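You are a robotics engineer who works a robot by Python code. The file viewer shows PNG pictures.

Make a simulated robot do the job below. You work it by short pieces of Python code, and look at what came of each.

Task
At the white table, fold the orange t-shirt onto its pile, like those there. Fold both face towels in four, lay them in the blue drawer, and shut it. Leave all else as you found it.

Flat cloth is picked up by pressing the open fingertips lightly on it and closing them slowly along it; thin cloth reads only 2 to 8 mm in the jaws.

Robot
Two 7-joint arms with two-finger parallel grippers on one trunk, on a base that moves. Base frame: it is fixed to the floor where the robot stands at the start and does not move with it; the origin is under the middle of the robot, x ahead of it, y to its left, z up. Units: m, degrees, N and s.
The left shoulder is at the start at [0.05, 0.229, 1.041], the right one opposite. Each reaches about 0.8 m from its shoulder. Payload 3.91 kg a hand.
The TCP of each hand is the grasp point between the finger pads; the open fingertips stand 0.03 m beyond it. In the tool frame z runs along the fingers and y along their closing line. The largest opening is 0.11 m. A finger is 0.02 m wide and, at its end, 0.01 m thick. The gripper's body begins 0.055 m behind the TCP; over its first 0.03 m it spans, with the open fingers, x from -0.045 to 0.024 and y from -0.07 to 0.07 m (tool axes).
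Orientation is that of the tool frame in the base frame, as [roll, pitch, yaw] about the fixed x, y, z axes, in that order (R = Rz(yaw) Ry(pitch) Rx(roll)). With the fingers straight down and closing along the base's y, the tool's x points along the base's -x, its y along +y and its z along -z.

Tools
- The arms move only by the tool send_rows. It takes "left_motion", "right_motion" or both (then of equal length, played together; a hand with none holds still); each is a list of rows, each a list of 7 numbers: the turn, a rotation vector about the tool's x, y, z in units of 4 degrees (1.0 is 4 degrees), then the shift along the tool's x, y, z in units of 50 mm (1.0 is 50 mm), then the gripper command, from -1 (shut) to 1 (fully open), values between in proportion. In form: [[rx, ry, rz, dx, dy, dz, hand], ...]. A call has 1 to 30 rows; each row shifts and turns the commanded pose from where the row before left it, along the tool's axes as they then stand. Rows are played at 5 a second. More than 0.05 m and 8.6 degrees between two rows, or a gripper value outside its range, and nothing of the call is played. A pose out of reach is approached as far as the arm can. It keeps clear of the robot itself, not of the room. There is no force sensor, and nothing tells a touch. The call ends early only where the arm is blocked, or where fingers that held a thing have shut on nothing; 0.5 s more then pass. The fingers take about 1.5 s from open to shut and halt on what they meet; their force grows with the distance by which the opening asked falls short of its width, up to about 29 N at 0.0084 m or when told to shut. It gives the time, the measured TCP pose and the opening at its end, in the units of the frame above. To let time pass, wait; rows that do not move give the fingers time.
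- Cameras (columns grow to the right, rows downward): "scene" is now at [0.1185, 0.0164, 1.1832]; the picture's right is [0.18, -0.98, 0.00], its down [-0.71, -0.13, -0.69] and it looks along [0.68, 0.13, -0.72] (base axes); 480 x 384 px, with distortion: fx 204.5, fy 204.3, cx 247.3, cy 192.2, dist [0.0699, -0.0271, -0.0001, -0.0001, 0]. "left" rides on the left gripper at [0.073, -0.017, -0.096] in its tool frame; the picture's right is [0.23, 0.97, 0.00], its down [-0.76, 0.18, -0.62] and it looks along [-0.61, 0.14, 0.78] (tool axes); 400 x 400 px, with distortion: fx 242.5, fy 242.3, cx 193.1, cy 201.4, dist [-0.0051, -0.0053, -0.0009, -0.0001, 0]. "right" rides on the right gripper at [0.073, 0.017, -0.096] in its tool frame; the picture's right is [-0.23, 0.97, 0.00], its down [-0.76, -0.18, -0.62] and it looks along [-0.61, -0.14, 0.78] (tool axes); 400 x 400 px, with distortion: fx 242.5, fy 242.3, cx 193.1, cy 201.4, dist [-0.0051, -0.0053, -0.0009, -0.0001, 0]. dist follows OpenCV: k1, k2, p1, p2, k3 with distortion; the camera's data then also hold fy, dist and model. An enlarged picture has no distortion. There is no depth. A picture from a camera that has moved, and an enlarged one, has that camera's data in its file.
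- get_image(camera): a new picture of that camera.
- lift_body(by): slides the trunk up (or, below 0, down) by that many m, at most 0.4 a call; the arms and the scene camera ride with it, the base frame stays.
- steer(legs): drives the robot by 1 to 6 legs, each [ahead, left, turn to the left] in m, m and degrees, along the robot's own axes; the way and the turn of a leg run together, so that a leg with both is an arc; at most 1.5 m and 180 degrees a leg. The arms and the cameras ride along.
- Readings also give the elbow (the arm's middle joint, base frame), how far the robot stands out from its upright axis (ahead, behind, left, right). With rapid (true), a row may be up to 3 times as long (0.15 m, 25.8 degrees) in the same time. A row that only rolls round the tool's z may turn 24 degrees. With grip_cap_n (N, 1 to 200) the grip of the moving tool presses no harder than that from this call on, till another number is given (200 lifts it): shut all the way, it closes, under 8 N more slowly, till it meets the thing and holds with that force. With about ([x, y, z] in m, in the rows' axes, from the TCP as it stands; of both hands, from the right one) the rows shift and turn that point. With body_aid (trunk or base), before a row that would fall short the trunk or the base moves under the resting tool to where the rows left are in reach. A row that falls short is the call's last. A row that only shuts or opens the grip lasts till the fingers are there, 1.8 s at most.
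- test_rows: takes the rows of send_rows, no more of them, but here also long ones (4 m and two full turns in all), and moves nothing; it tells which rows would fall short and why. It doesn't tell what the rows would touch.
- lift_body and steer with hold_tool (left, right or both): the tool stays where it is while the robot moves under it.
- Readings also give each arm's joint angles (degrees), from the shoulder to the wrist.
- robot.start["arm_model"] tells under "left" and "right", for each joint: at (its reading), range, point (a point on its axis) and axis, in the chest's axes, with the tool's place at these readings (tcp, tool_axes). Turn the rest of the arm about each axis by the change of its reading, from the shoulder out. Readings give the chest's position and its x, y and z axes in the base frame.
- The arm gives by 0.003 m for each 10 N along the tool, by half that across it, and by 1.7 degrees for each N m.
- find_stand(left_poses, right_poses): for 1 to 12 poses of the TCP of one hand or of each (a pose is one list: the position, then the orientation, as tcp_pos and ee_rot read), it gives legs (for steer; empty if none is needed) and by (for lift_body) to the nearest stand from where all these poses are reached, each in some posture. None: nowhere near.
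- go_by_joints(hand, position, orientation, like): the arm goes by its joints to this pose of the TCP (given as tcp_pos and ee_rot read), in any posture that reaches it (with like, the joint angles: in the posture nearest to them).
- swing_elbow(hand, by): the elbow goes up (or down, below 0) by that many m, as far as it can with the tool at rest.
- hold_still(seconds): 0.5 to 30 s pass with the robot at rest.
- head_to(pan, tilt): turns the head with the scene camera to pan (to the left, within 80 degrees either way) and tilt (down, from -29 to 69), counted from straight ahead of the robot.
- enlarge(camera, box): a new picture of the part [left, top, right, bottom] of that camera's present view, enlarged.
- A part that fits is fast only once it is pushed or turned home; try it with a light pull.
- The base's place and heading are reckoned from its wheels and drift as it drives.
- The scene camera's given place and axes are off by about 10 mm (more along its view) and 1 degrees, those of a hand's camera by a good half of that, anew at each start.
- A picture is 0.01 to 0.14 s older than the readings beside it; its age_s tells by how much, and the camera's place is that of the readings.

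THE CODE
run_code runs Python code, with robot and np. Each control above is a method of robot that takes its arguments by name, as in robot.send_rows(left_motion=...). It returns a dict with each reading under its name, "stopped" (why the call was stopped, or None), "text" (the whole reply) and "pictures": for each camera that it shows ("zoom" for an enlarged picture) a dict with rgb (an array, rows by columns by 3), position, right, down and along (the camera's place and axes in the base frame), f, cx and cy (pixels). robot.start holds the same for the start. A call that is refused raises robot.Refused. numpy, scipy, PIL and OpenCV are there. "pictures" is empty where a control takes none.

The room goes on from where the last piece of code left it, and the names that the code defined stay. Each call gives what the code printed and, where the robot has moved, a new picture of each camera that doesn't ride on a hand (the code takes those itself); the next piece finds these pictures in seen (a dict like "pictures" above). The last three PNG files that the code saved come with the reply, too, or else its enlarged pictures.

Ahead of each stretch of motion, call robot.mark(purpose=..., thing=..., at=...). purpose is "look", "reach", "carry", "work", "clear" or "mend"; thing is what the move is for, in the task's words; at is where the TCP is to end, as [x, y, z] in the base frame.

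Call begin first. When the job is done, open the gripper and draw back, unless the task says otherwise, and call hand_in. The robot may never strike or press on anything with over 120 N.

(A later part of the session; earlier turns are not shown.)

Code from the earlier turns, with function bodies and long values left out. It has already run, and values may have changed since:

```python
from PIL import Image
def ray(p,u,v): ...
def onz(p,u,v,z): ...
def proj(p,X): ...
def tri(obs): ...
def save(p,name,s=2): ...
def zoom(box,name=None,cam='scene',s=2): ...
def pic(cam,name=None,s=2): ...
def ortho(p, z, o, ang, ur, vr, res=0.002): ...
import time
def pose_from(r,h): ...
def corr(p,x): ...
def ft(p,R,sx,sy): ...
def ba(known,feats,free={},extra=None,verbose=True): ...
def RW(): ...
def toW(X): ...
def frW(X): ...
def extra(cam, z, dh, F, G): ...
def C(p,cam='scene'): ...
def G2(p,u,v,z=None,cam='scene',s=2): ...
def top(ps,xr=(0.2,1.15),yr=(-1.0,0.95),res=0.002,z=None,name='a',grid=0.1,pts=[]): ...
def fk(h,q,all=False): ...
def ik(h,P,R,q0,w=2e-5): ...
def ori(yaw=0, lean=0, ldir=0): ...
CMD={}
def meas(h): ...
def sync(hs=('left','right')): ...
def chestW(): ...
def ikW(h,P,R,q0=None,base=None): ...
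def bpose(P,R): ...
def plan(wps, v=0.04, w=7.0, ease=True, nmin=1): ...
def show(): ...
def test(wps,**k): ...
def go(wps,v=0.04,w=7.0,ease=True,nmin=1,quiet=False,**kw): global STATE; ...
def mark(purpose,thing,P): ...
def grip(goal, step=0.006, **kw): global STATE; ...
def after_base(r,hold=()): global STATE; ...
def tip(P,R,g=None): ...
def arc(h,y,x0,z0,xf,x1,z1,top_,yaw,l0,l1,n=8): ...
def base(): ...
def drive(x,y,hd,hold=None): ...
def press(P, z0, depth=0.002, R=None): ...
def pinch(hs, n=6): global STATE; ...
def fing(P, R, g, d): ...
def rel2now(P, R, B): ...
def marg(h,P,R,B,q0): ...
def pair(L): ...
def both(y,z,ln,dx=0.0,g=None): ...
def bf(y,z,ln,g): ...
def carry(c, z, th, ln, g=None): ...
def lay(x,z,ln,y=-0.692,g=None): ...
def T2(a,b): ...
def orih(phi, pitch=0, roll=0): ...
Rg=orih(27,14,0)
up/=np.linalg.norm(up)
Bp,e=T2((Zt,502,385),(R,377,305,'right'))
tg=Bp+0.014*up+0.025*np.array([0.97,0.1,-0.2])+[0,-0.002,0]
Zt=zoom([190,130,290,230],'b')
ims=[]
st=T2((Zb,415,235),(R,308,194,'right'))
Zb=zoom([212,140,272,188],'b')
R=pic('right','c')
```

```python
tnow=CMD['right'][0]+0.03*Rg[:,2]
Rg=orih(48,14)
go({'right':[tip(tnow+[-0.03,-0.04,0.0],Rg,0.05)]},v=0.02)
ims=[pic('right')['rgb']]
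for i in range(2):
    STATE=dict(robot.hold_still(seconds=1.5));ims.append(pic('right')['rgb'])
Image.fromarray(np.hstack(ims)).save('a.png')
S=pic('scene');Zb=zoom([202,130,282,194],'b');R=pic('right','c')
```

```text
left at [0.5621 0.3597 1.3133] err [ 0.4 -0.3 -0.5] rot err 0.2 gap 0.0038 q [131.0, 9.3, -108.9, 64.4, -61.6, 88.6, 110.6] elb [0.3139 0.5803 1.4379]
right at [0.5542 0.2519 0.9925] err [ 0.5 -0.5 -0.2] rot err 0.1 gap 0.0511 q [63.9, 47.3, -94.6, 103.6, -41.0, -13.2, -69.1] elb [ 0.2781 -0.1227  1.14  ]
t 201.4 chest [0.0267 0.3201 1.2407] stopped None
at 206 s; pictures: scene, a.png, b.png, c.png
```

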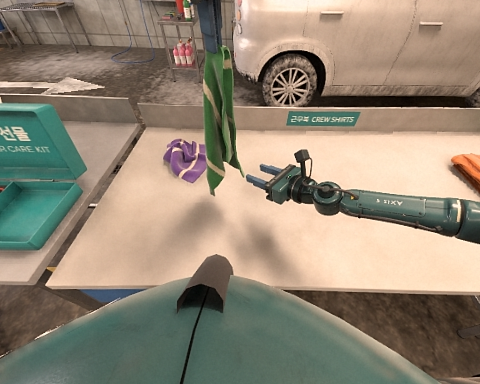

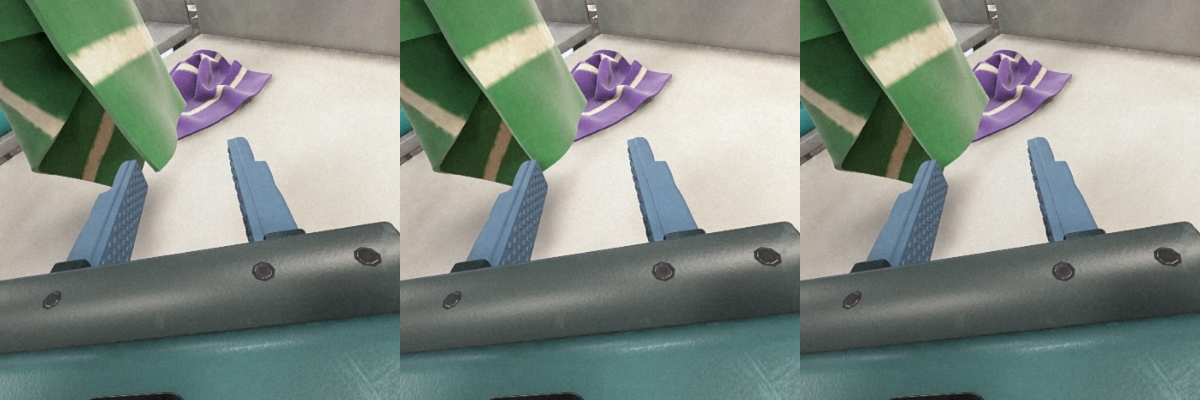

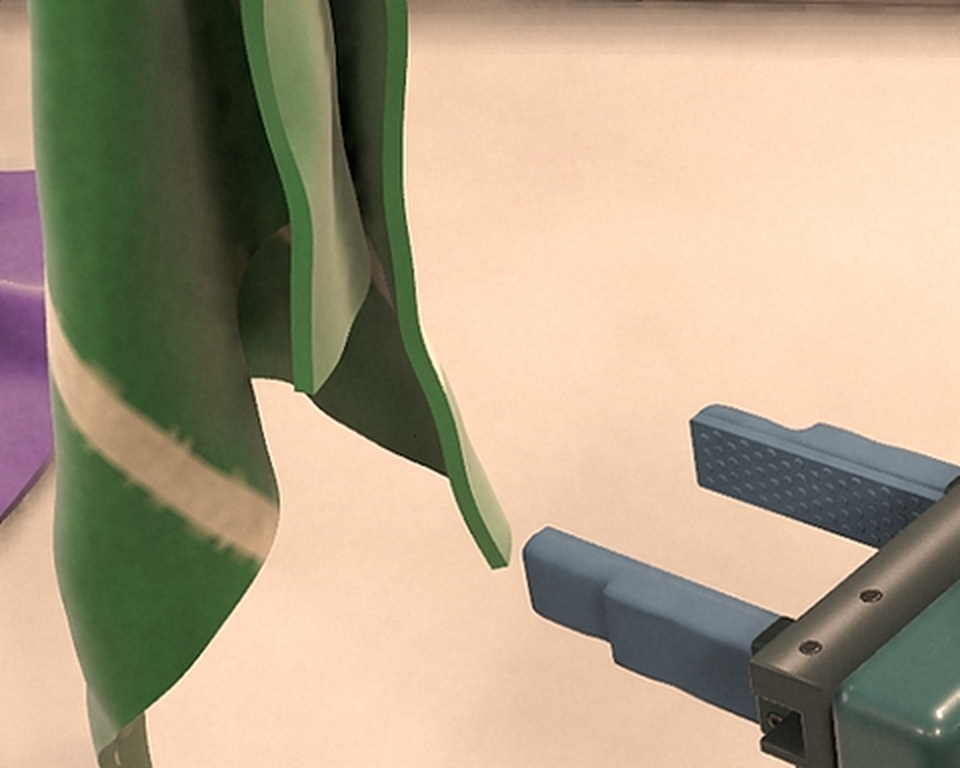

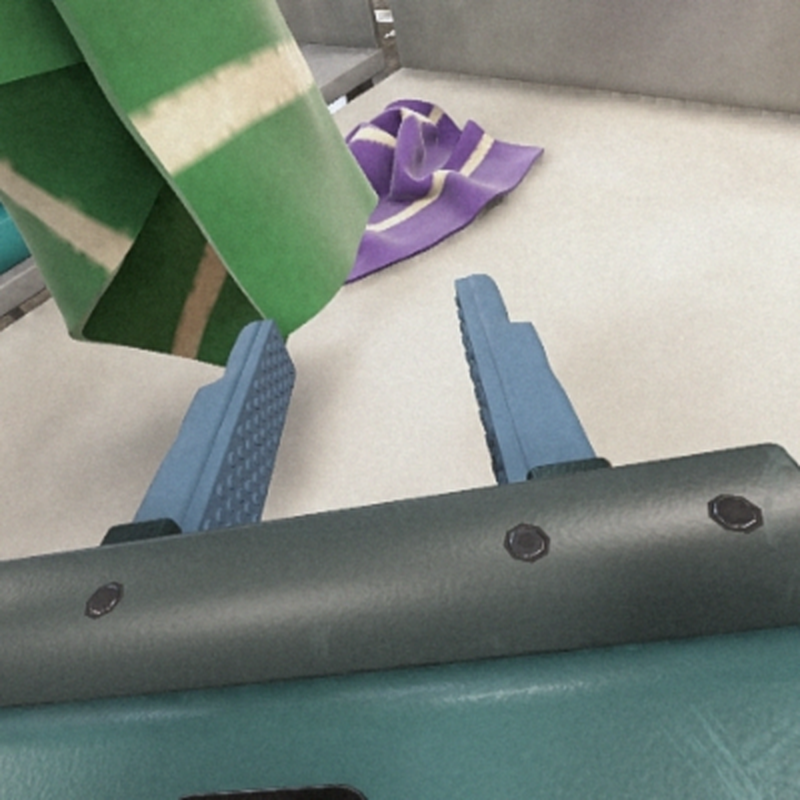

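```python
Bp=G2(Zb,499,568,0.979);print(Bp,proj(C(R,'right'),frW(Bp))*2,T2((Zb,456,403),(R,171,174,'right')))
print('edge dir',G2(Zb,511,545,0.972),T2((Zb,511,545),(R,345,285,'right')))
Rg=orih(20,14,0)
tg=Bp+0.014*up+0.028*np.array([0.98,0.02,-0.2])
pre=tg+np.array([-0.052,-0.003,0.008])
wp={'right':[tip([pre[0]+0.005,0.275,pre[2]],orih(32,14),0.056),tip(pre,Rg,0.056)]}
t=test(wp,w=5,v=0.02)
if 'every row' in t: go(wp,w=5,v=0.02)
S=pic('scene');Zb=zoom([202,140,282,204],'b');R=pic('right','c')
```

```text
[0.5587 0.3065 0.979 ] [[272.6237 339.3267]] (array([0.5597, 0.3168, 1.0318]), 0.0013)
edge dir [0.574  0.3036 0.972 ] (array([0.5863, 0.3053, 0.9712]), 0.0081)
8 rows: every row is in reach
left at [0.562  0.3594 1.3133] err [ 0.3 -0.6 -0.5] rot err 0.2 gap 0.0038 q [130.9, 9.3, -108.9, 64.5, -61.7, 88.5, 110.6] elb [0.3149 0.5808 1.439 ]
right at [0.5089 0.2963 1.0021] err [ 0.8 -0.8 -0.2] rot err 0.3 gap 0.0549 q [64.9, 32.3, -102.5, 117.1, -20.6, -68.5, -82.6] elb [ 0.3214 -0.058   1.1221]
t 208.3 chest [0.0266 0.3199 1.2413] stopped None
at 208 s; pictures: scene, b.png, c.png
```

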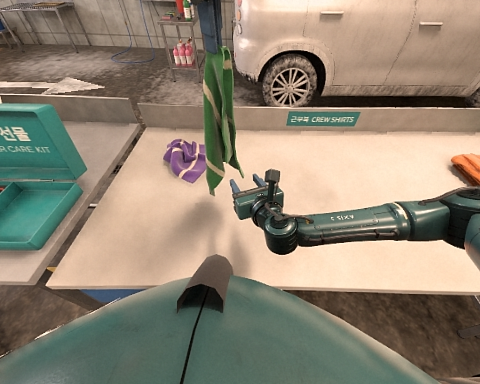

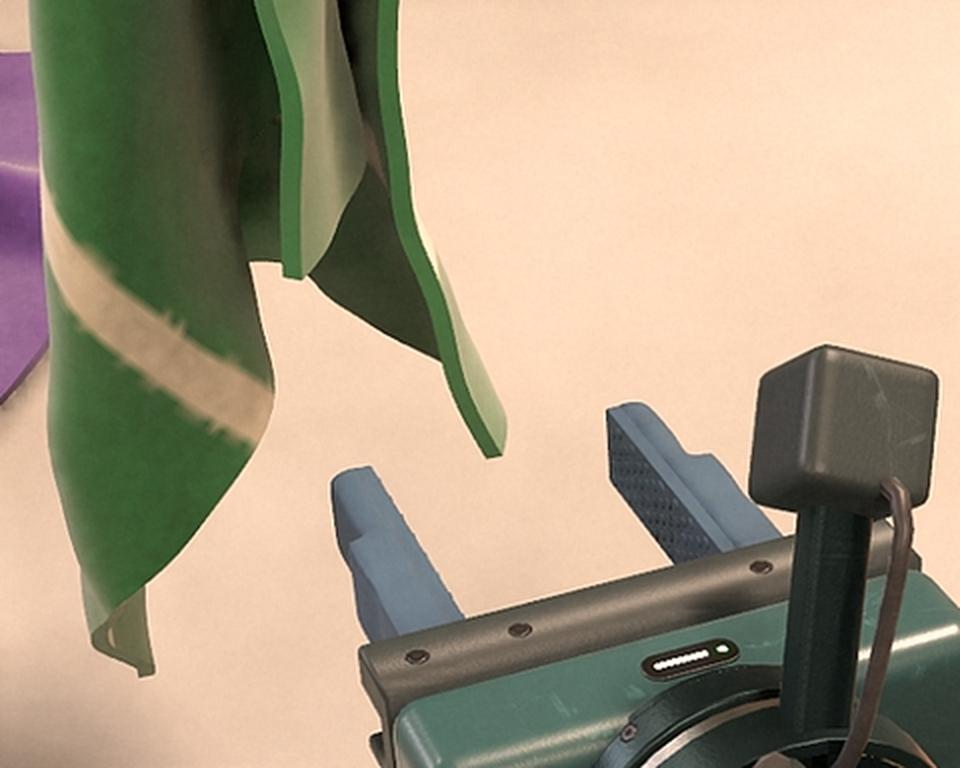

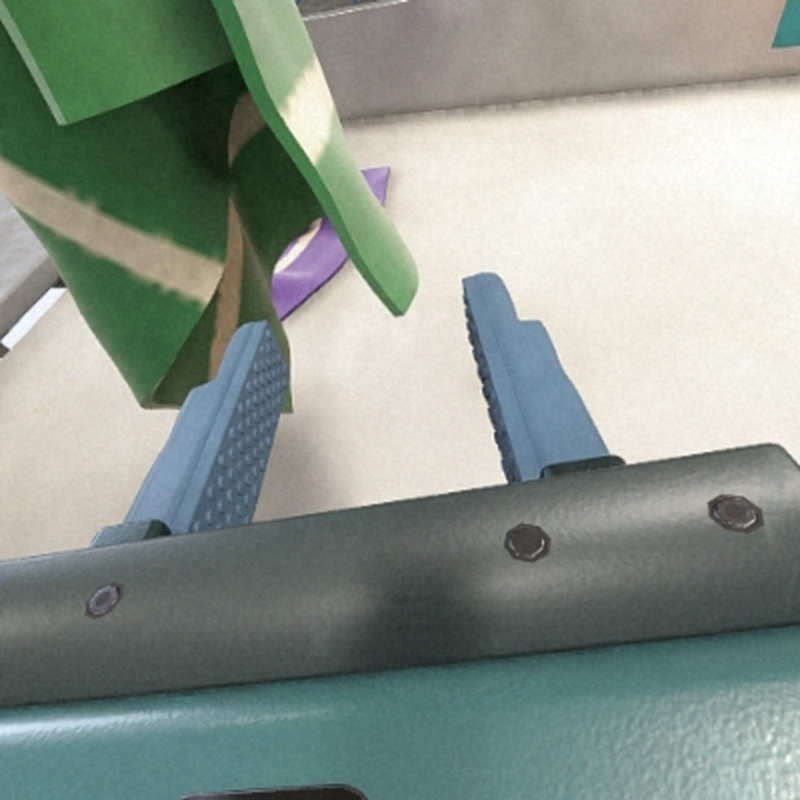

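```python
Bp,e=T2((Zb,493,457),(R,400,316,'right'));print(Bp,e)
tg=Bp+0.014*up+0.028*np.array([0.98,0.02,-0.2])
go({'right':[tip(tg,Rg,0.056)]},v=0.016)
S=pic('scene');Zb=zoom([202,135,282,199],'b');R=pic('right','c')
```

```text
[0.5632 0.308  0.9741] 0.0014
left at [0.562  0.3595 1.3132] err [ 0.3 -0.5 -0.6] rot err 0.2 gap 0.0038 q [131.0, 9.3, -108.9, 64.4, -61.7, 88.6, 110.6] elb [0.3139 0.5802 1.438 ]
right at [0.5658 0.301  0.9892] err [ 1.1 -0.5 -0.2] rot err 0.4 gap 0.0549 q [67.0, 29.1, -101.8, 104.8, -18.9, -59.1, -79.8] elb [ 0.333  -0.0428  1.1271]
t 209.9 chest [0.0266 0.32   1.2406] stopped None
at 210 s; pictures: scene, b.png, c.png
```

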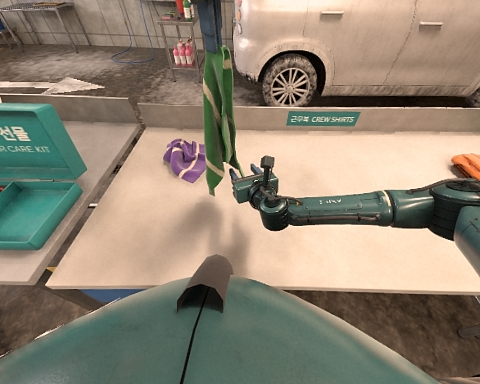

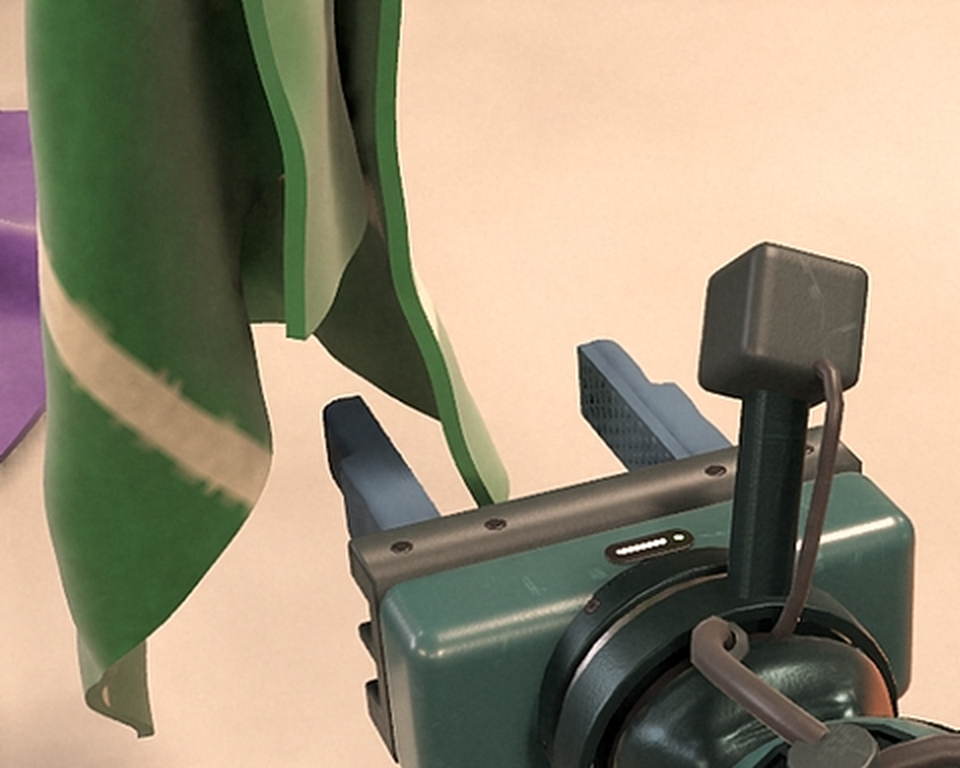

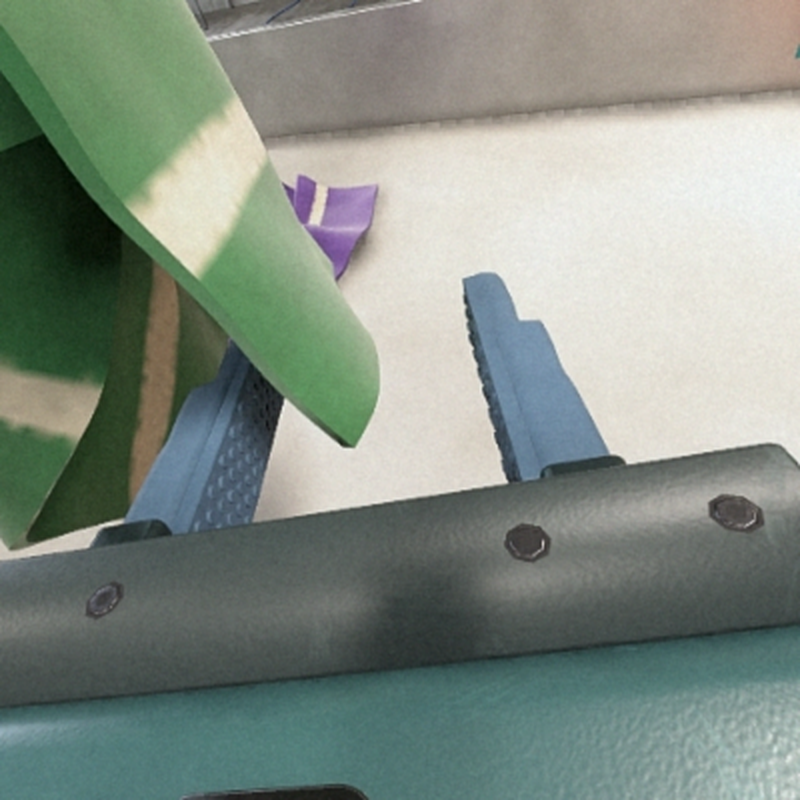

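```python
grip({'right':0},step=0.05)
R=pic('right','c')
print(CMD['left'][0]+0.03*CMD['left'][1][:,2],CMD['right'][0]+0.03*CMD['right'][1][:,2])
```

```text
left at [0.5622 0.3596 1.3133] err [ 0.5 -0.4 -0.5] rot err 0.2 gap 0.0038 q [131.0, 9.3, -108.9, 64.4, -61.6, 88.6, 110.6] elb [0.3139 0.5802 1.438 ]
right at [0.5658 0.301  0.9895] err [ 1.1 -0.5  0.1] rot err 0.3 gap 0.0032 q [67.0, 29.1, -101.8, 104.8, -18.8, -59.1, -79.9] elb [ 0.333  -0.0428  1.1271]
t 216.2 chest [0.0267 0.3201 1.2406] stopped None
[0.57  0.36  1.285] [0.592  0.3115 0.9821]
at 217 s; pictures: scene, c.png
```

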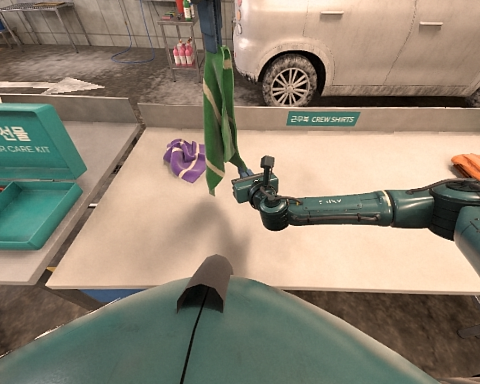

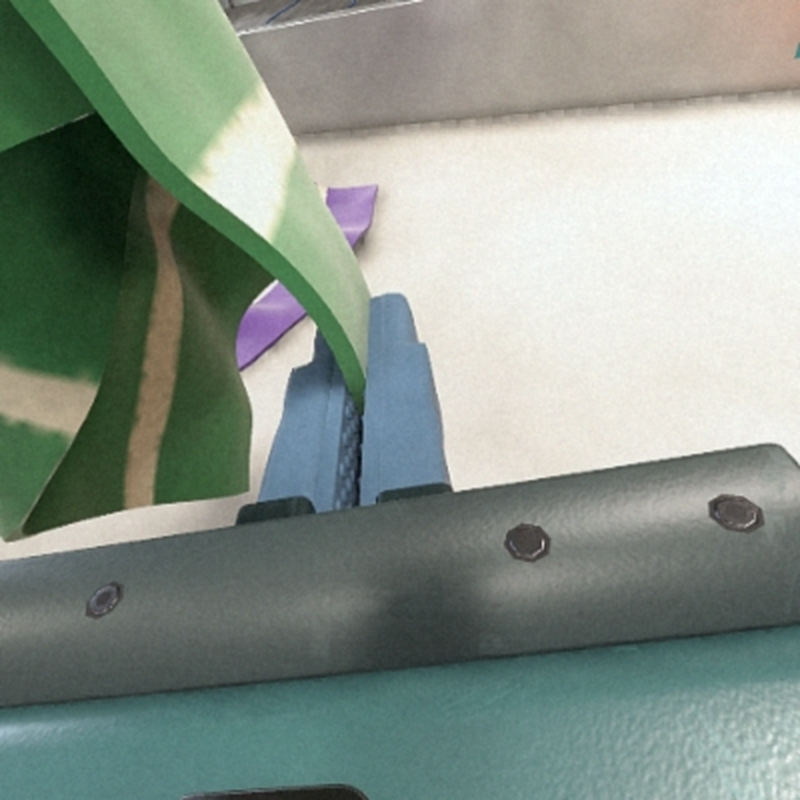

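```python
mark('work','green face towel: spread it',[0.58,0.44,1.18])
wp={'left':[tip([0.575,0.385,1.265],ori(190,16)),tip([0.58,0.415,1.225],ori(135,16)),tip([0.58,0.435,1.185],ori(100,16)),tip([0.58,0.44,1.16],ori(90,16))],
    'right':[tip([0.588,0.275,1.02],orih(50,20)),tip([0.583,0.215,1.06],orih(72,38)),tip([0.58,0.175,1.115],ori(-96,28,55)),tip([0.58,0.16,1.16],ori(-90,16))]}
o=plan(wp,v=0.03,w=6)
print(np.round(np.linalg.norm((o['left'][1]+0.03*o['left'][2][:,:,2])-(o['right'][1]+0.03*o['right'][2][:,:,2]),axis=1),3))
t=test(wp,v=0.03,w=6)
if 'every row' in t: go(wp,v=0.03,w=6)
S=pic('scene','a');Zb=zoom([150,80,340,240],'b');L=pic('left','c')
```

```text
[0.305 0.301 0.297 0.292 0.287 0.282 0.278 0.273 0.269 0.266 0.264 0.263
 0.262 0.261 0.26  0.26  0.26  0.259 0.26  0.261 0.263 0.265 0.267 0.269
 0.271 0.273 0.276 0.279 0.28 ]
29 rows: every row is in reach
left at [0.5716 0.4404 1.1877] err [-0.1  0.4 -1.1] rot err 0.1 gap 0.0042 q [116.0, 27.9, -103.9, 86.0, -80.4, 81.4, -33.7] elb [0.3334 0.6771 1.3598]
right at [0.5725 0.1597 1.1893] err [ 0.8 -0.3  0.5] rot err 0.4 gap 0.0032 q [129.9, 28.0, -125.2, 87.5, -66.3, 69.4, -41.2] elb [ 0.3    -0.0403  1.412 ]
t 223.6 chest [0.0269 0.3198 1.2402] stopped None
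at 224 s; pictures: scene, a.png, b.png, c.png
```

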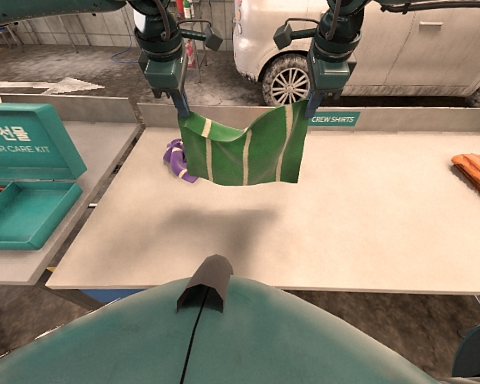

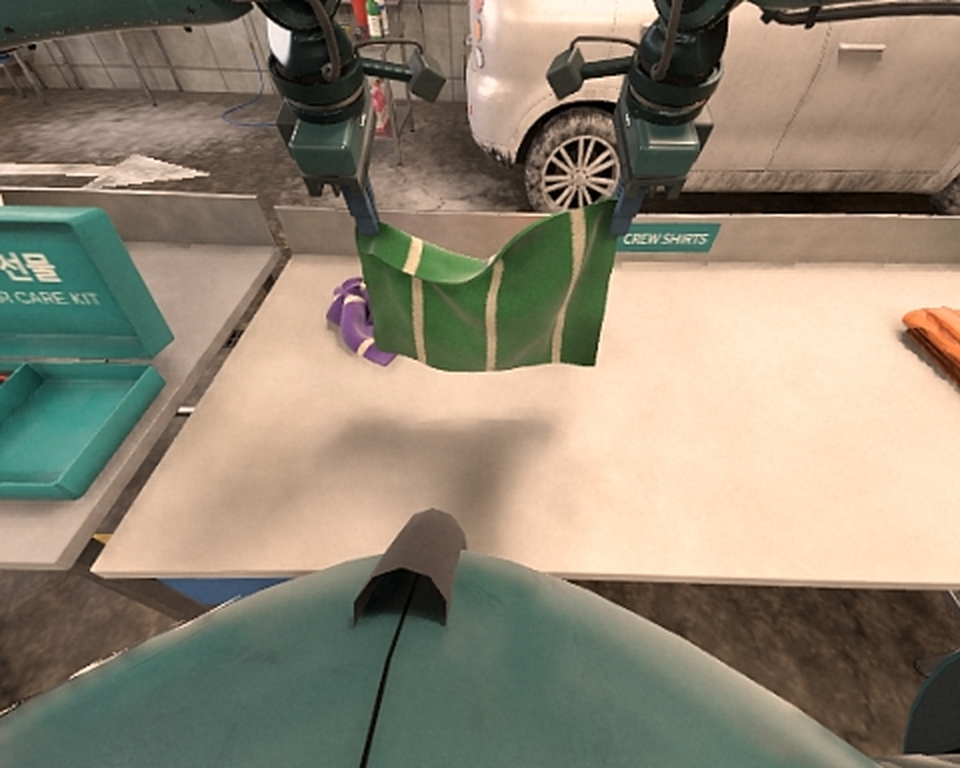

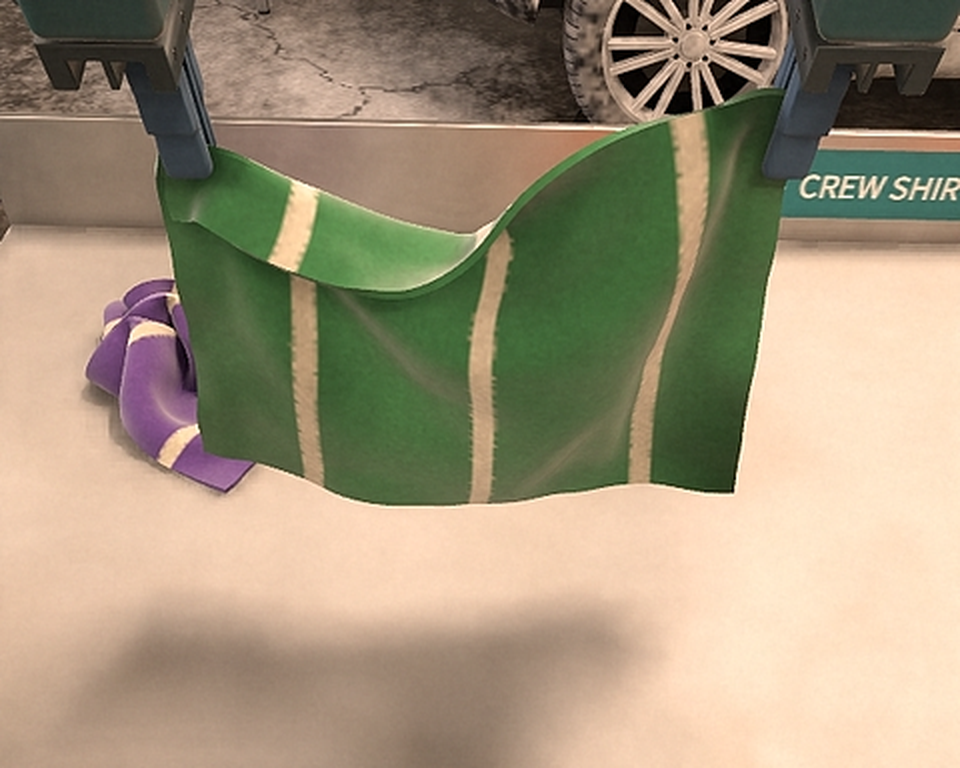

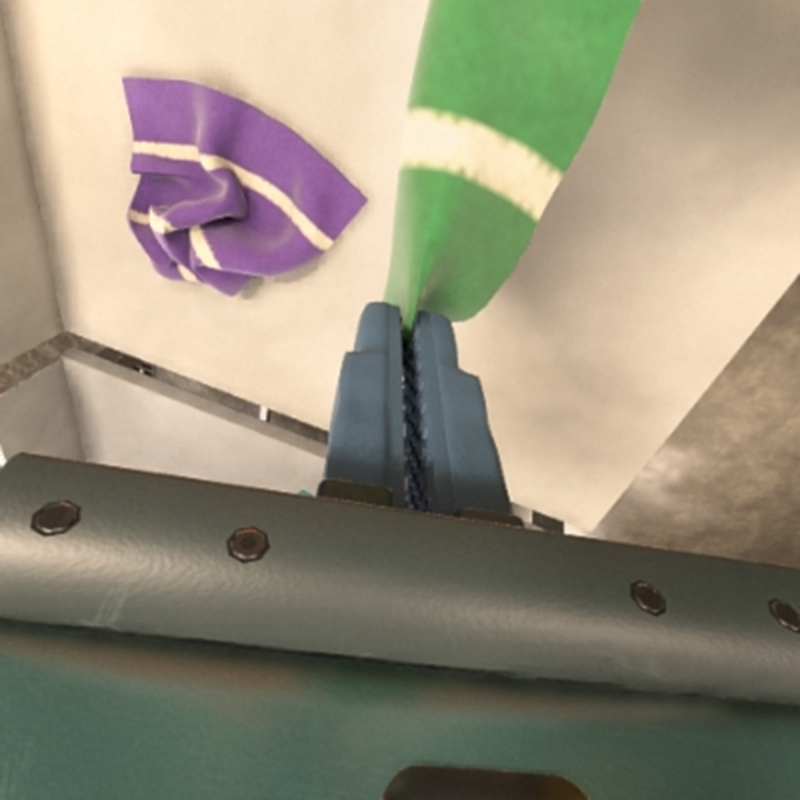

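```python
def onx(p,u,v,x,cam='scene'):
    o,d=ray(C(p,cam),u/2,v/2);o=toW(o);d=RW().T@d;return o+d*(x-o[0])/d[0]
for x in (0.57,0.585,0.60):
    print(x,'BL',onx(Zb,204,453,x),'BR',onx(Zb,734,492,x),'TR',onx(Zb,780,90,x),'mid',onx(Zb,480,503,x))
print([onx(Zb,u,v,0.585) for u,v in [(163,190),(786,185),(315,484),(640,483)]])
R=pic('right','c')
```

```text
0.57 BL [0.57   0.4696 0.9745] BR [0.57  0.141 0.946] TR [0.57   0.1728 1.2005] mid [0.57   0.3018 0.9332]
0.585 BL [0.585  0.4752 0.9601] BR [0.585  0.1353 0.9306] TR [0.585  0.1682 1.1938] mid [0.585  0.3016 0.9174]
0.6 BL [0.6    0.4808 0.9456] BR [0.6    0.1297 0.9152] TR [0.6    0.1636 1.1871] mid [0.6    0.3015 0.9015]
[array([0.585 , 0.4606, 1.139 ]), array([0.585 , 0.1541, 1.1473]), array([0.585 , 0.4088, 0.9335]), array([0.585 , 0.1981, 0.9379])]
at 224 s; pictures: c.png
```

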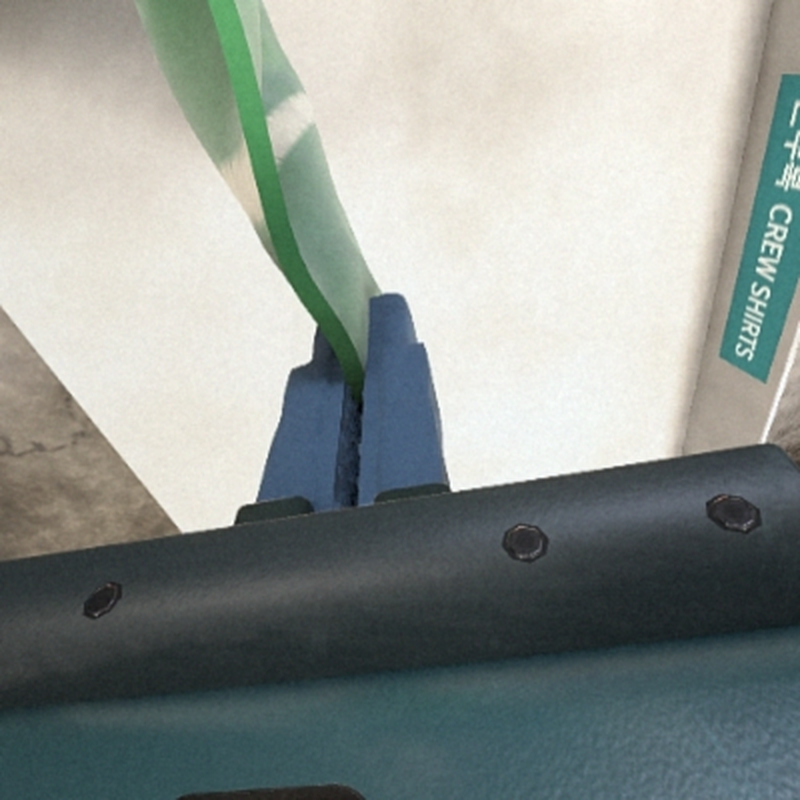

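```python
ZB=0.816
def cl(x,h,ln,dx,dz,yl=0.452,yr=0.150,lnr=None,g=None):
    return tip([x,yl,ZB+0.003+h],ori(90,ln),g),tip([x+dx,yr,ZB+h+dz],ori(-90,ln if lnr is None else lnr),g)
W1=[cl(0.60,0.27,18,0,0.03),cl(0.595,0.205,18,0,0.032),cl(0.545,0.178,18,-0.005,0.032),cl(0.44,0.135,15,-0.008,0.032),cl(0.368,0.092,8,-0.004,0.033)]
W2=[cl(0.385,0.074,-8,0.012,0.03,lnr=-12),cl(0.415,0.05,-20,0.028,0.016,lnr=-28),cl(0.438,0.022,-30,0.036,-0.002,lnr=-40)]
test(pair(W1+W2),v=0.02)
mark('work','green face towel: fold in half',[0.45,0.452,0.865])
t=test(pair(W1),v=0.02)
if 'every row' in t: go(pair(W1),v=[0.025,0.02,0.016,0.02,0.018])
S=pic('scene','a');Zb=zoom([150,160,340,312],'b');L=pic('left');R=pic('right');_=top([S,Zb],res=0.0008,name='c',xr=(0.28,0.7),yr=(0.0,0.6),z=0.82,grid=0.05)
```

```text
31 rows: every row is in reach
22 rows: every row is in reach
left at [0.3628 0.452  0.9403] err [-1.  -0.  -0.4] rot err 0.1 gap 0.0038 q [95.8, 37.5, -121.2, 128.9, -113.1, 66.4, 6.7] elb [0.3331 0.7242 1.2561]
right at [0.3603 0.15   0.9706] err [ 0.5  0.  -0.1] rot err 0.2 gap 0.0032 q [104.9, 45.8, -125.4, 133.8, -108.7, 64.9, 0.8] elb [ 0.2998 -0.1196  1.2881]
t 228.6 chest [0.0269 0.3198 1.2407] stopped None
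at 229 s; pictures: scene, a.png, b.png, c.png
```

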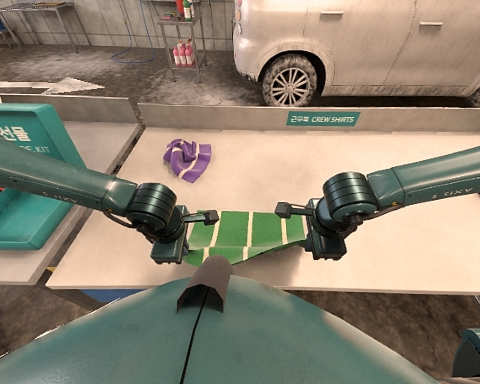

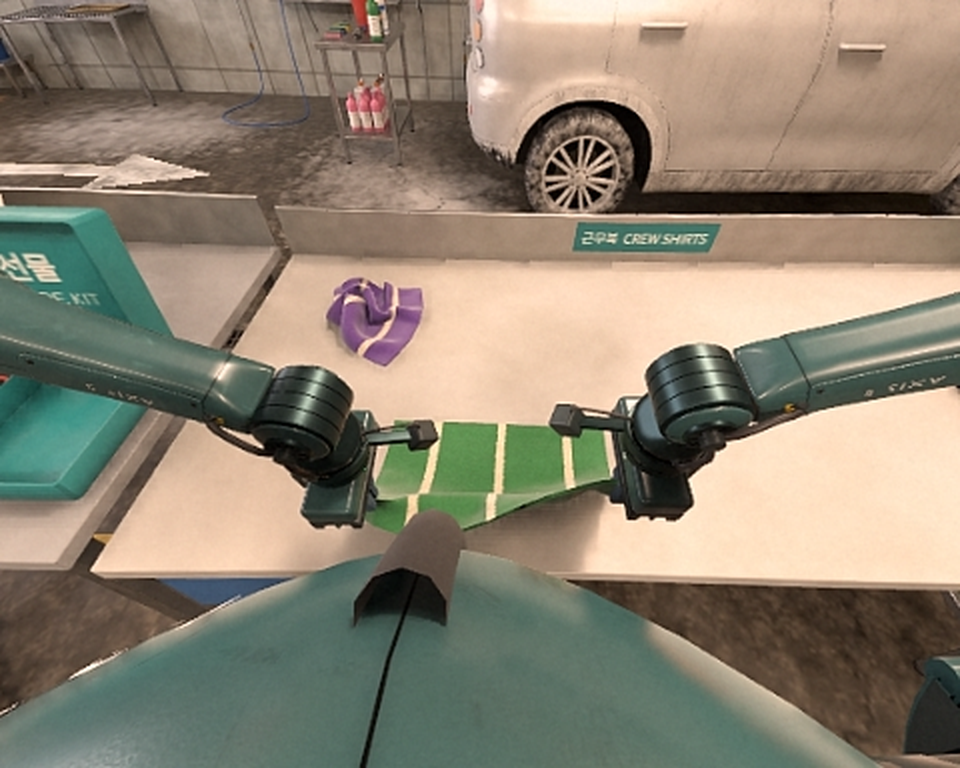

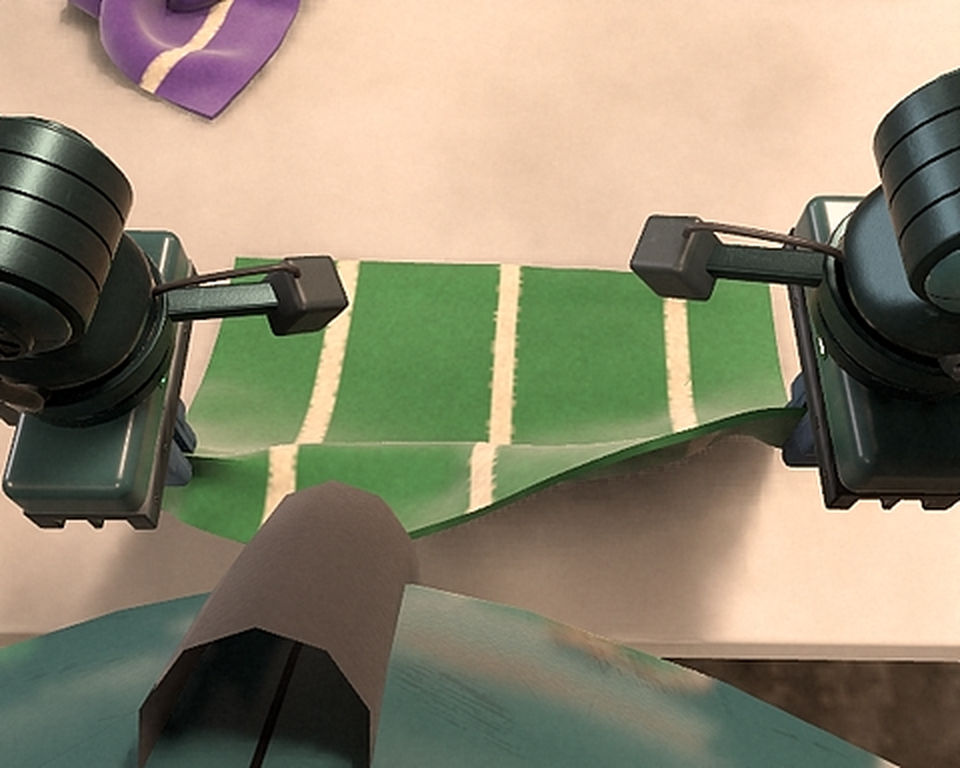

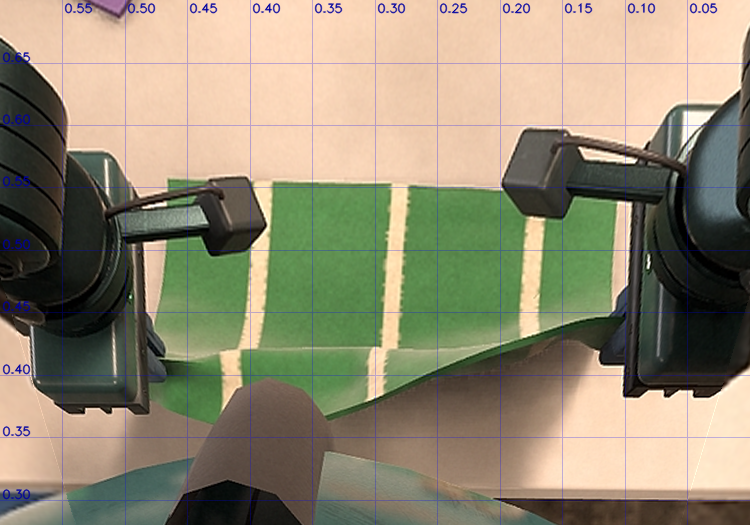

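```python
print(G2(Zb,236,258,0.82),G2(Zb,770,286,0.82),G2(Zb,640,272,0.82))
for lL,lR in [(-36,-36),(-32,-32),(-28,-28),(-24,-24),(-20,-20)]:
    W2=[(tip([0.395,0.452,0.925],ori(90,lL*0.2)),tip([0.40,0.138,0.95],ori(-90,lR*0.2))),
        (tip([0.45,0.452,0.895],ori(90,lL*0.65)),tip([0.468,0.129,0.905],ori(-90,lR*0.65))),
        (tip([0.490,0.451,0.843],ori(90,lL)),tip([0.518,0.126,0.836],ori(-90,lR)))]
    t=test(pair(W2),v=0.018)
    if 'every row' in t: go(pair(W2),v=0.018);break
print(lL)
S=pic('scene');Zb=zoom([150,160,340,312],'a');L=pic('left','b');R=pic('right','c')
```

```text
[0.5558 0.4653 0.82  ] [0.5367 0.1058 0.82  ] [0.5473 0.1922 0.82  ]
15 rows: right hand would fall short: row 15 (row 15: the arm is stretched; short by 0.003 m and 0.0 degrees; the last pose is in reach with the trunk moved by -0.05 m; with body_aid the robot looks for a place from which the rows are in reach)
15 rows: every row is in reach
left at [0.5047 0.4512 0.8683] err [-1.2  0.2 -0.1] rot err 0.3 gap 0.0038 q [76.6, 11.2, -112.1, 45.7, -64.0, 90.1, -59.1] elb [0.3747 0.5916 1.1619]
right at [0.5341 0.127  0.8623] err [0.2 1.  0.9] rot err 0.4 gap 0.0028 q [75.2, 9.9, -116.0, 30.1, -61.9, 93.5, -73.1] elb [0.3729 0.0556 1.153 ]
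t 232.2 chest [0.0267 0.3201 1.2408] stopped None
-32
at 232 s; pictures: scene, a.png, b.png, c.png
```

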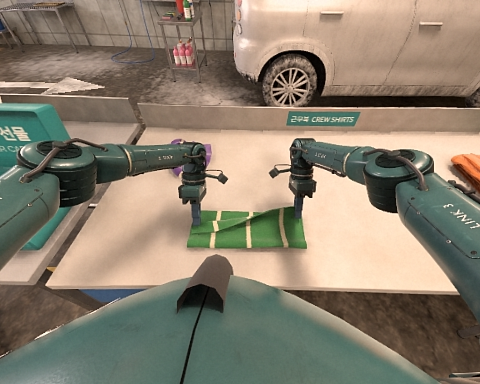

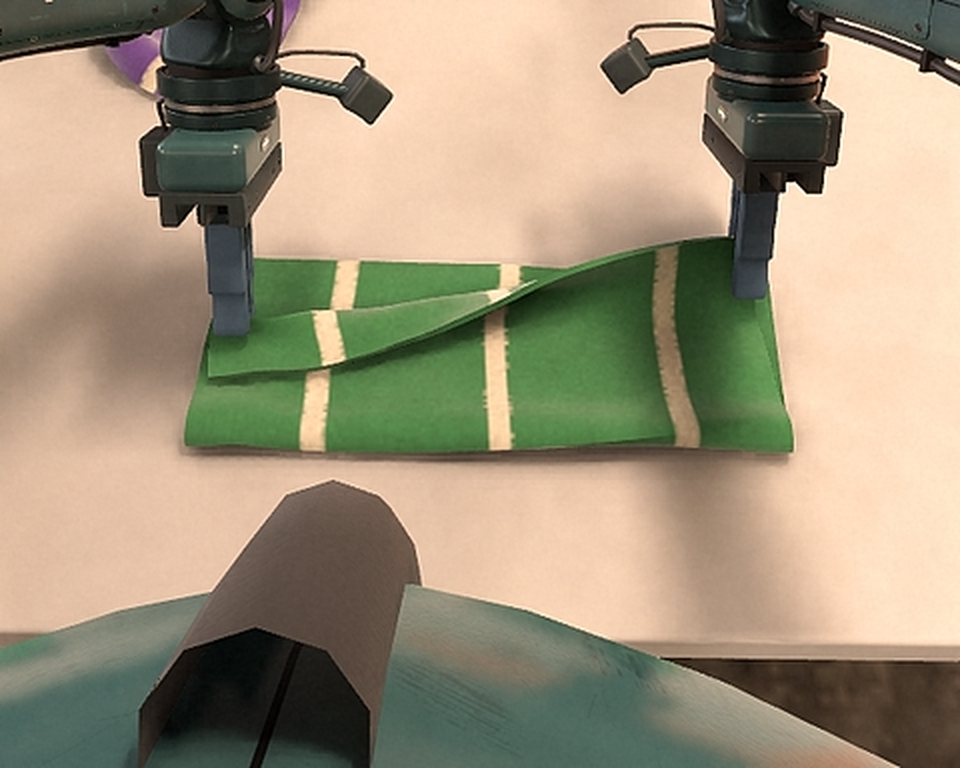

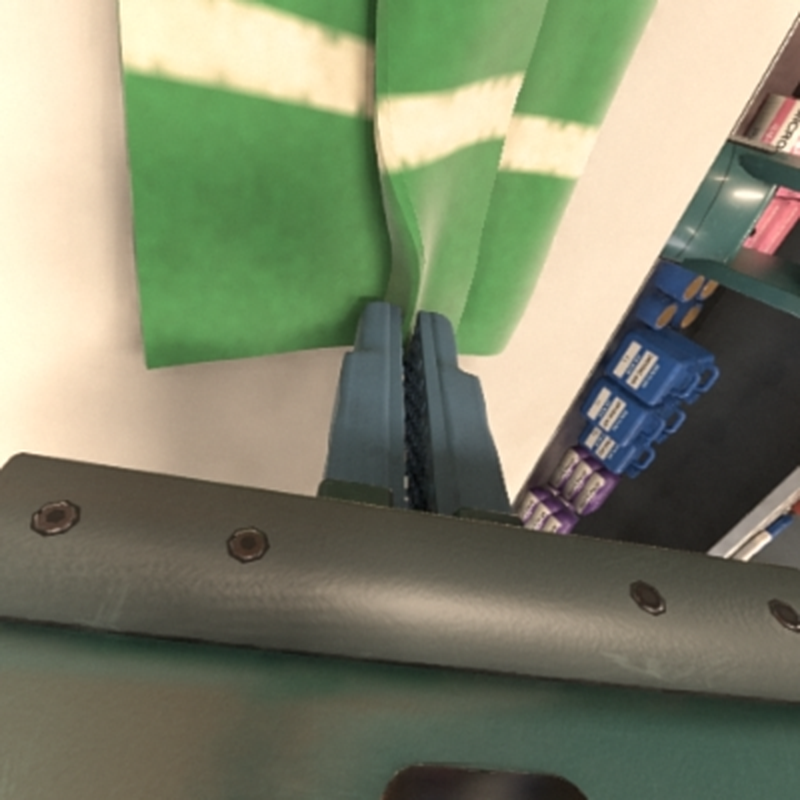

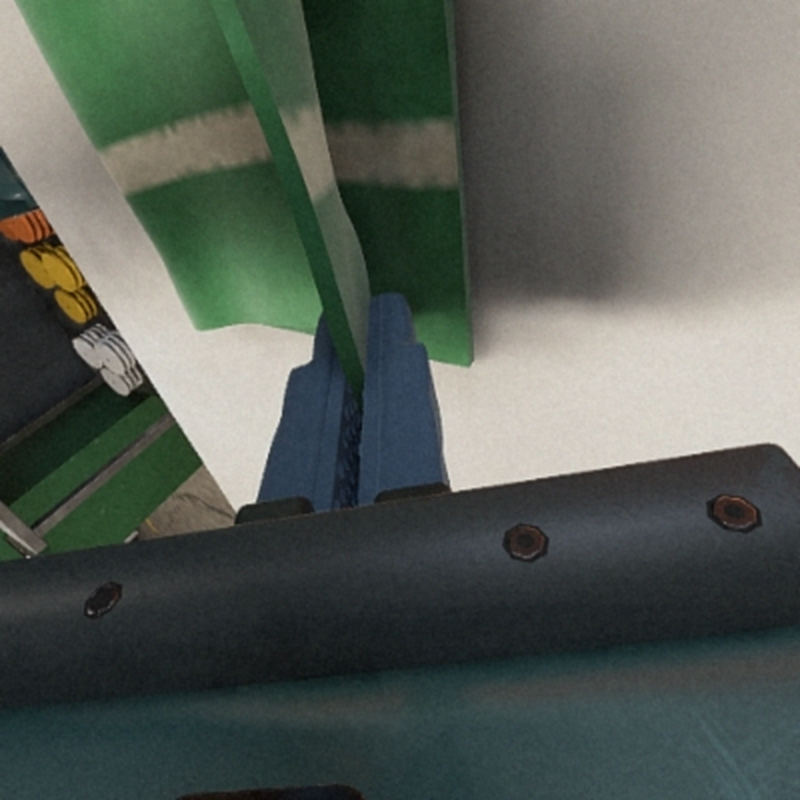

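```python
mark('clear','green face towel, folded in half',[0.55,0.45,0.90])
wp={'left':[tip([0.491,0.451,0.848],ori(90,-30),0.04),tip([0.505,0.451,0.862],ori(90,-18),0.06),tip([0.51,0.451,0.885],ori(90,-8),0.06)],
    'right':[tip([0.519,0.126,0.840],ori(-90,-30),0.032),tip([0.545,0.126,0.850],ori(-90,-20),0.036),tip([0.56,0.126,0.885],ori(-90,-8),0.04)]}
t=test(wp,v=0.012)
if 'every row' in t: go(wp,v=0.012)
S=pic('scene');Zb=zoom([165,170,325,298],'a');L=pic('left','b');_=top([S,Zb],res=0.0008,name='c',xr=(0.28,0.7),yr=(0.0,0.6),z=0.825,grid=0.05)
```

```text
9 rows: every row is in reach
left at [0.5132 0.4512 0.9139] err [-1.   0.2 -0.8] rot err 0.3 gap 0.0602 q [89.7, 24.2, -116.0, 79.6, -78.0, 69.3, -38.5] elb [0.367  0.6594 1.2312]
right at [0.5643 0.1265 0.9147] err [ 0.2  0.5 -0. ] rot err 0.4 gap 0.0406 q [90.5, 24.9, -120.0, 65.8, -70.8, 69.7, -55.0] elb [ 0.3651 -0.0239  1.2331]
t 234.6 chest [0.0268 0.32   1.2409] stopped None
at 235 s; pictures: scene, a.png, b.png, c.png
```

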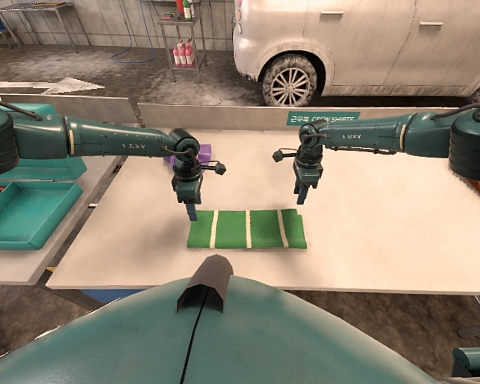

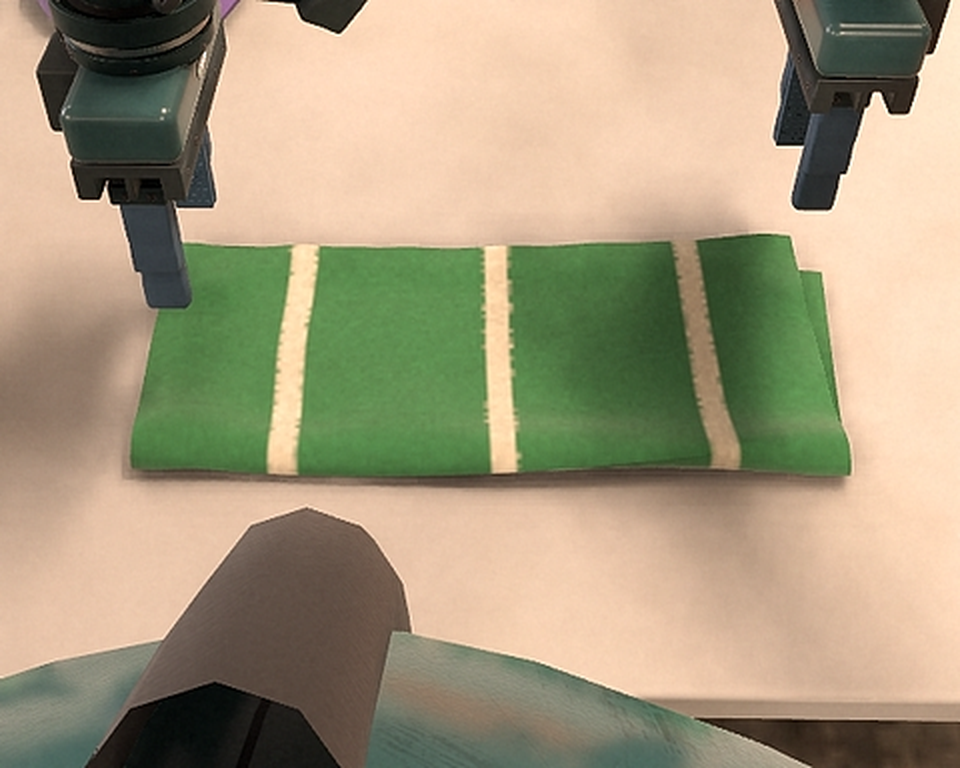

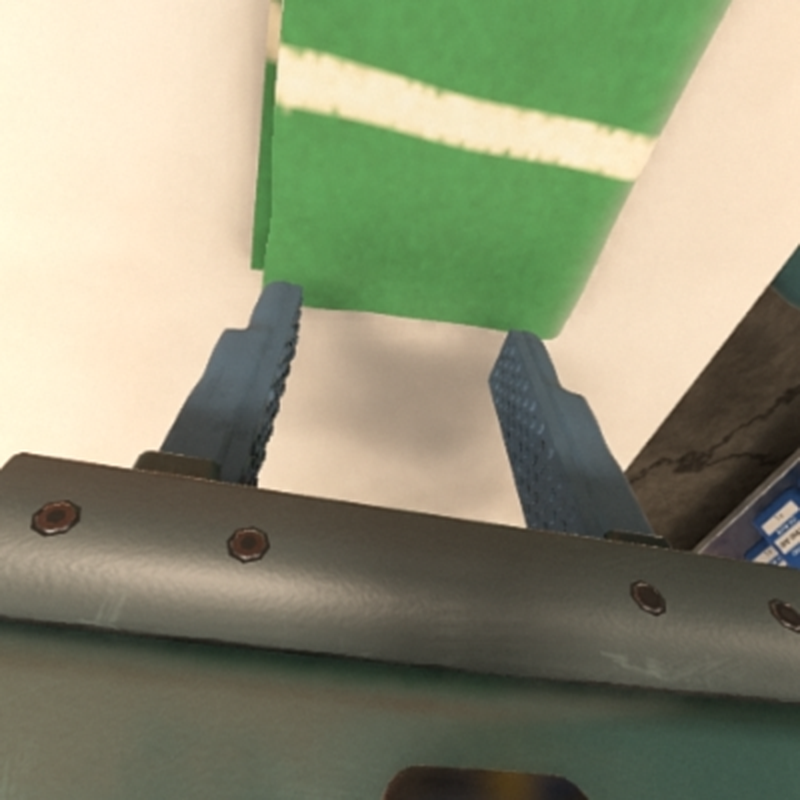

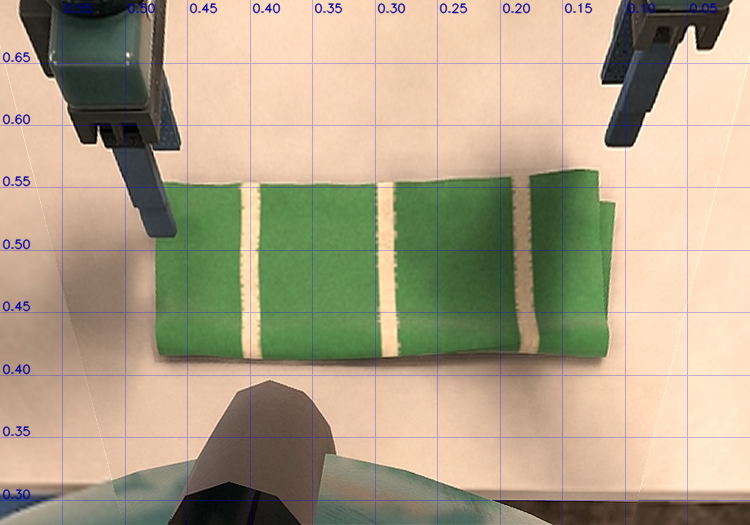

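```python
print([G2(Zb,u,v,z) for u,v,z in [(790,236,0.835),(822,271,0.82),(851,470,0.826),(132,462,0.826),(185,243,0.826)]])
print(G2(L,252,268,0.82,'left'),G2(L,300,305,0.826,'left'),G2(L,555,337,0.828,'left'))
PR=np.array([0.482,0.156])
for ln in (40,35,30,25):
    wp={'right':[([0.52,0.14,0.91],ori(-45),0.046),([*PR,0.885],ori(0),0.046),([*PR,0.856],ori(0)),tip([0.482,0.18,0.89],ori(0,8,-90)),tip([0.482,0.27,0.935],ori(0,ln*0.5,-90)),tip([0.482,0.345,0.90],ori(0,ln*0.85,-90)),tip([0.482,0.385,0.855],ori(0,ln,-90))],
        'left':[([0.53,0.55,0.96],ori(90),0.046),([0.55,0.63,0.98],ori(90)),(None,),(None,),(None,),(None,),(None,)]}
    t=test(wp)
    if 'every row' in t: break
print(ln)
```

```text
[array([0.5554, 0.1245, 0.835 ]), array([0.542 , 0.1054, 0.82  ]), array([0.4167, 0.1147, 0.826 ]), array([0.4187, 0.4724, 0.826 ]), array([0.5532, 0.4678, 0.826 ])]
[0.556  0.4665 0.82  ] [0.5361 0.4766 0.826 ] [0.4204 0.4746 0.828 ]
24 rows: right hand would fall short: row 23, 24 (row 23: joint 2 at its end (1 is at the shoulder); short by 0.03 m and 3.0 degrees; no clear posture reaches the last pose from here; it does with the base 0.071 m ahead and 0.071 to the left; it does with the tool turned by [13.0, -24.0, 14.0] degrees about the base axes; with body_aid the robot looks for a place from which the rows are in reach)
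24 rows: right hand would fall short: row 23, 24 (row 23: joint 2 at its end (1 is at the shoulder); short by 0.016 m and 1.0 degrees; no clear posture reaches the last pose from here; it does with the base 0.1 m ahead and 0.0 to the left; it does with the tool turned by [12.0, -25.0, 12.0] degrees about the base axes; with body_aid the robot looks for a place from which the rows are in reach)
24 rows: right hand would fall short: row 24 (row 24: joint 2 at its end (1 is at the shoulder); short by 0.016 m and 1.0 degrees; no clear posture reaches the last pose from here; it does with the base 0.1 m ahead and 0.0 to the left; it does with the tool turned by [12.0, -26.0, 11.0] degrees about the base axes; with body_aid the robot looks for a place from which the rows are in reach)
24 rows: every row is in reach
25
at 235 s; pictures: scene
```

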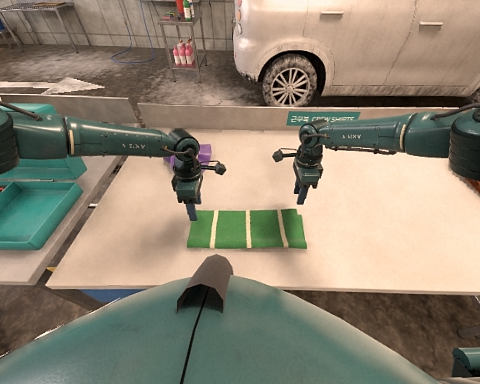

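```python
mark('reach','green face towel: right end',[*PR,0.855])
wp={'right':[([0.52,0.14,0.912],ori(-45),0.046),([*PR,0.885],ori(0),0.046)],'left':[([0.53,0.55,0.96],ori(90),0.046),([0.55,0.63,0.98],ori(90))]}
go(wp,w=8,quiet=True)
press({'right':PR},{'right':0.853})
pic('right','a')
pinch(['right'],n=2)
S=pic('scene');Zb=zoom([165,170,325,298],'b');R=pic('right','c')
```

```text
{'right': (np.float64(0.854), np.float64(0.001))}
{'right': (np.float64(0.8527), np.float64(0.0022))}
left at [0.5491 0.6302 0.979 ] err [-0.9  0.2 -1. ] rot err 0.3 gap 0.0473 q [98.8, 47.4, -117.1, 82.5, -80.7, 70.3, -58.0] elb [0.2987 0.7657 1.2661]
right at [0.4827 0.157  0.8527] err [0.7 1.  2.2] rot err 0.2 gap 0.008 q [87.0, 30.2, -123.6, 90.6, -93.6, 55.0, -117.5] elb [ 0.3521 -0.0506  1.216 ]
t 241.3 chest [0.0264 0.3201 1.2415] stopped None
at 241 s; pictures: scene, a.png, b.png, c.png
```

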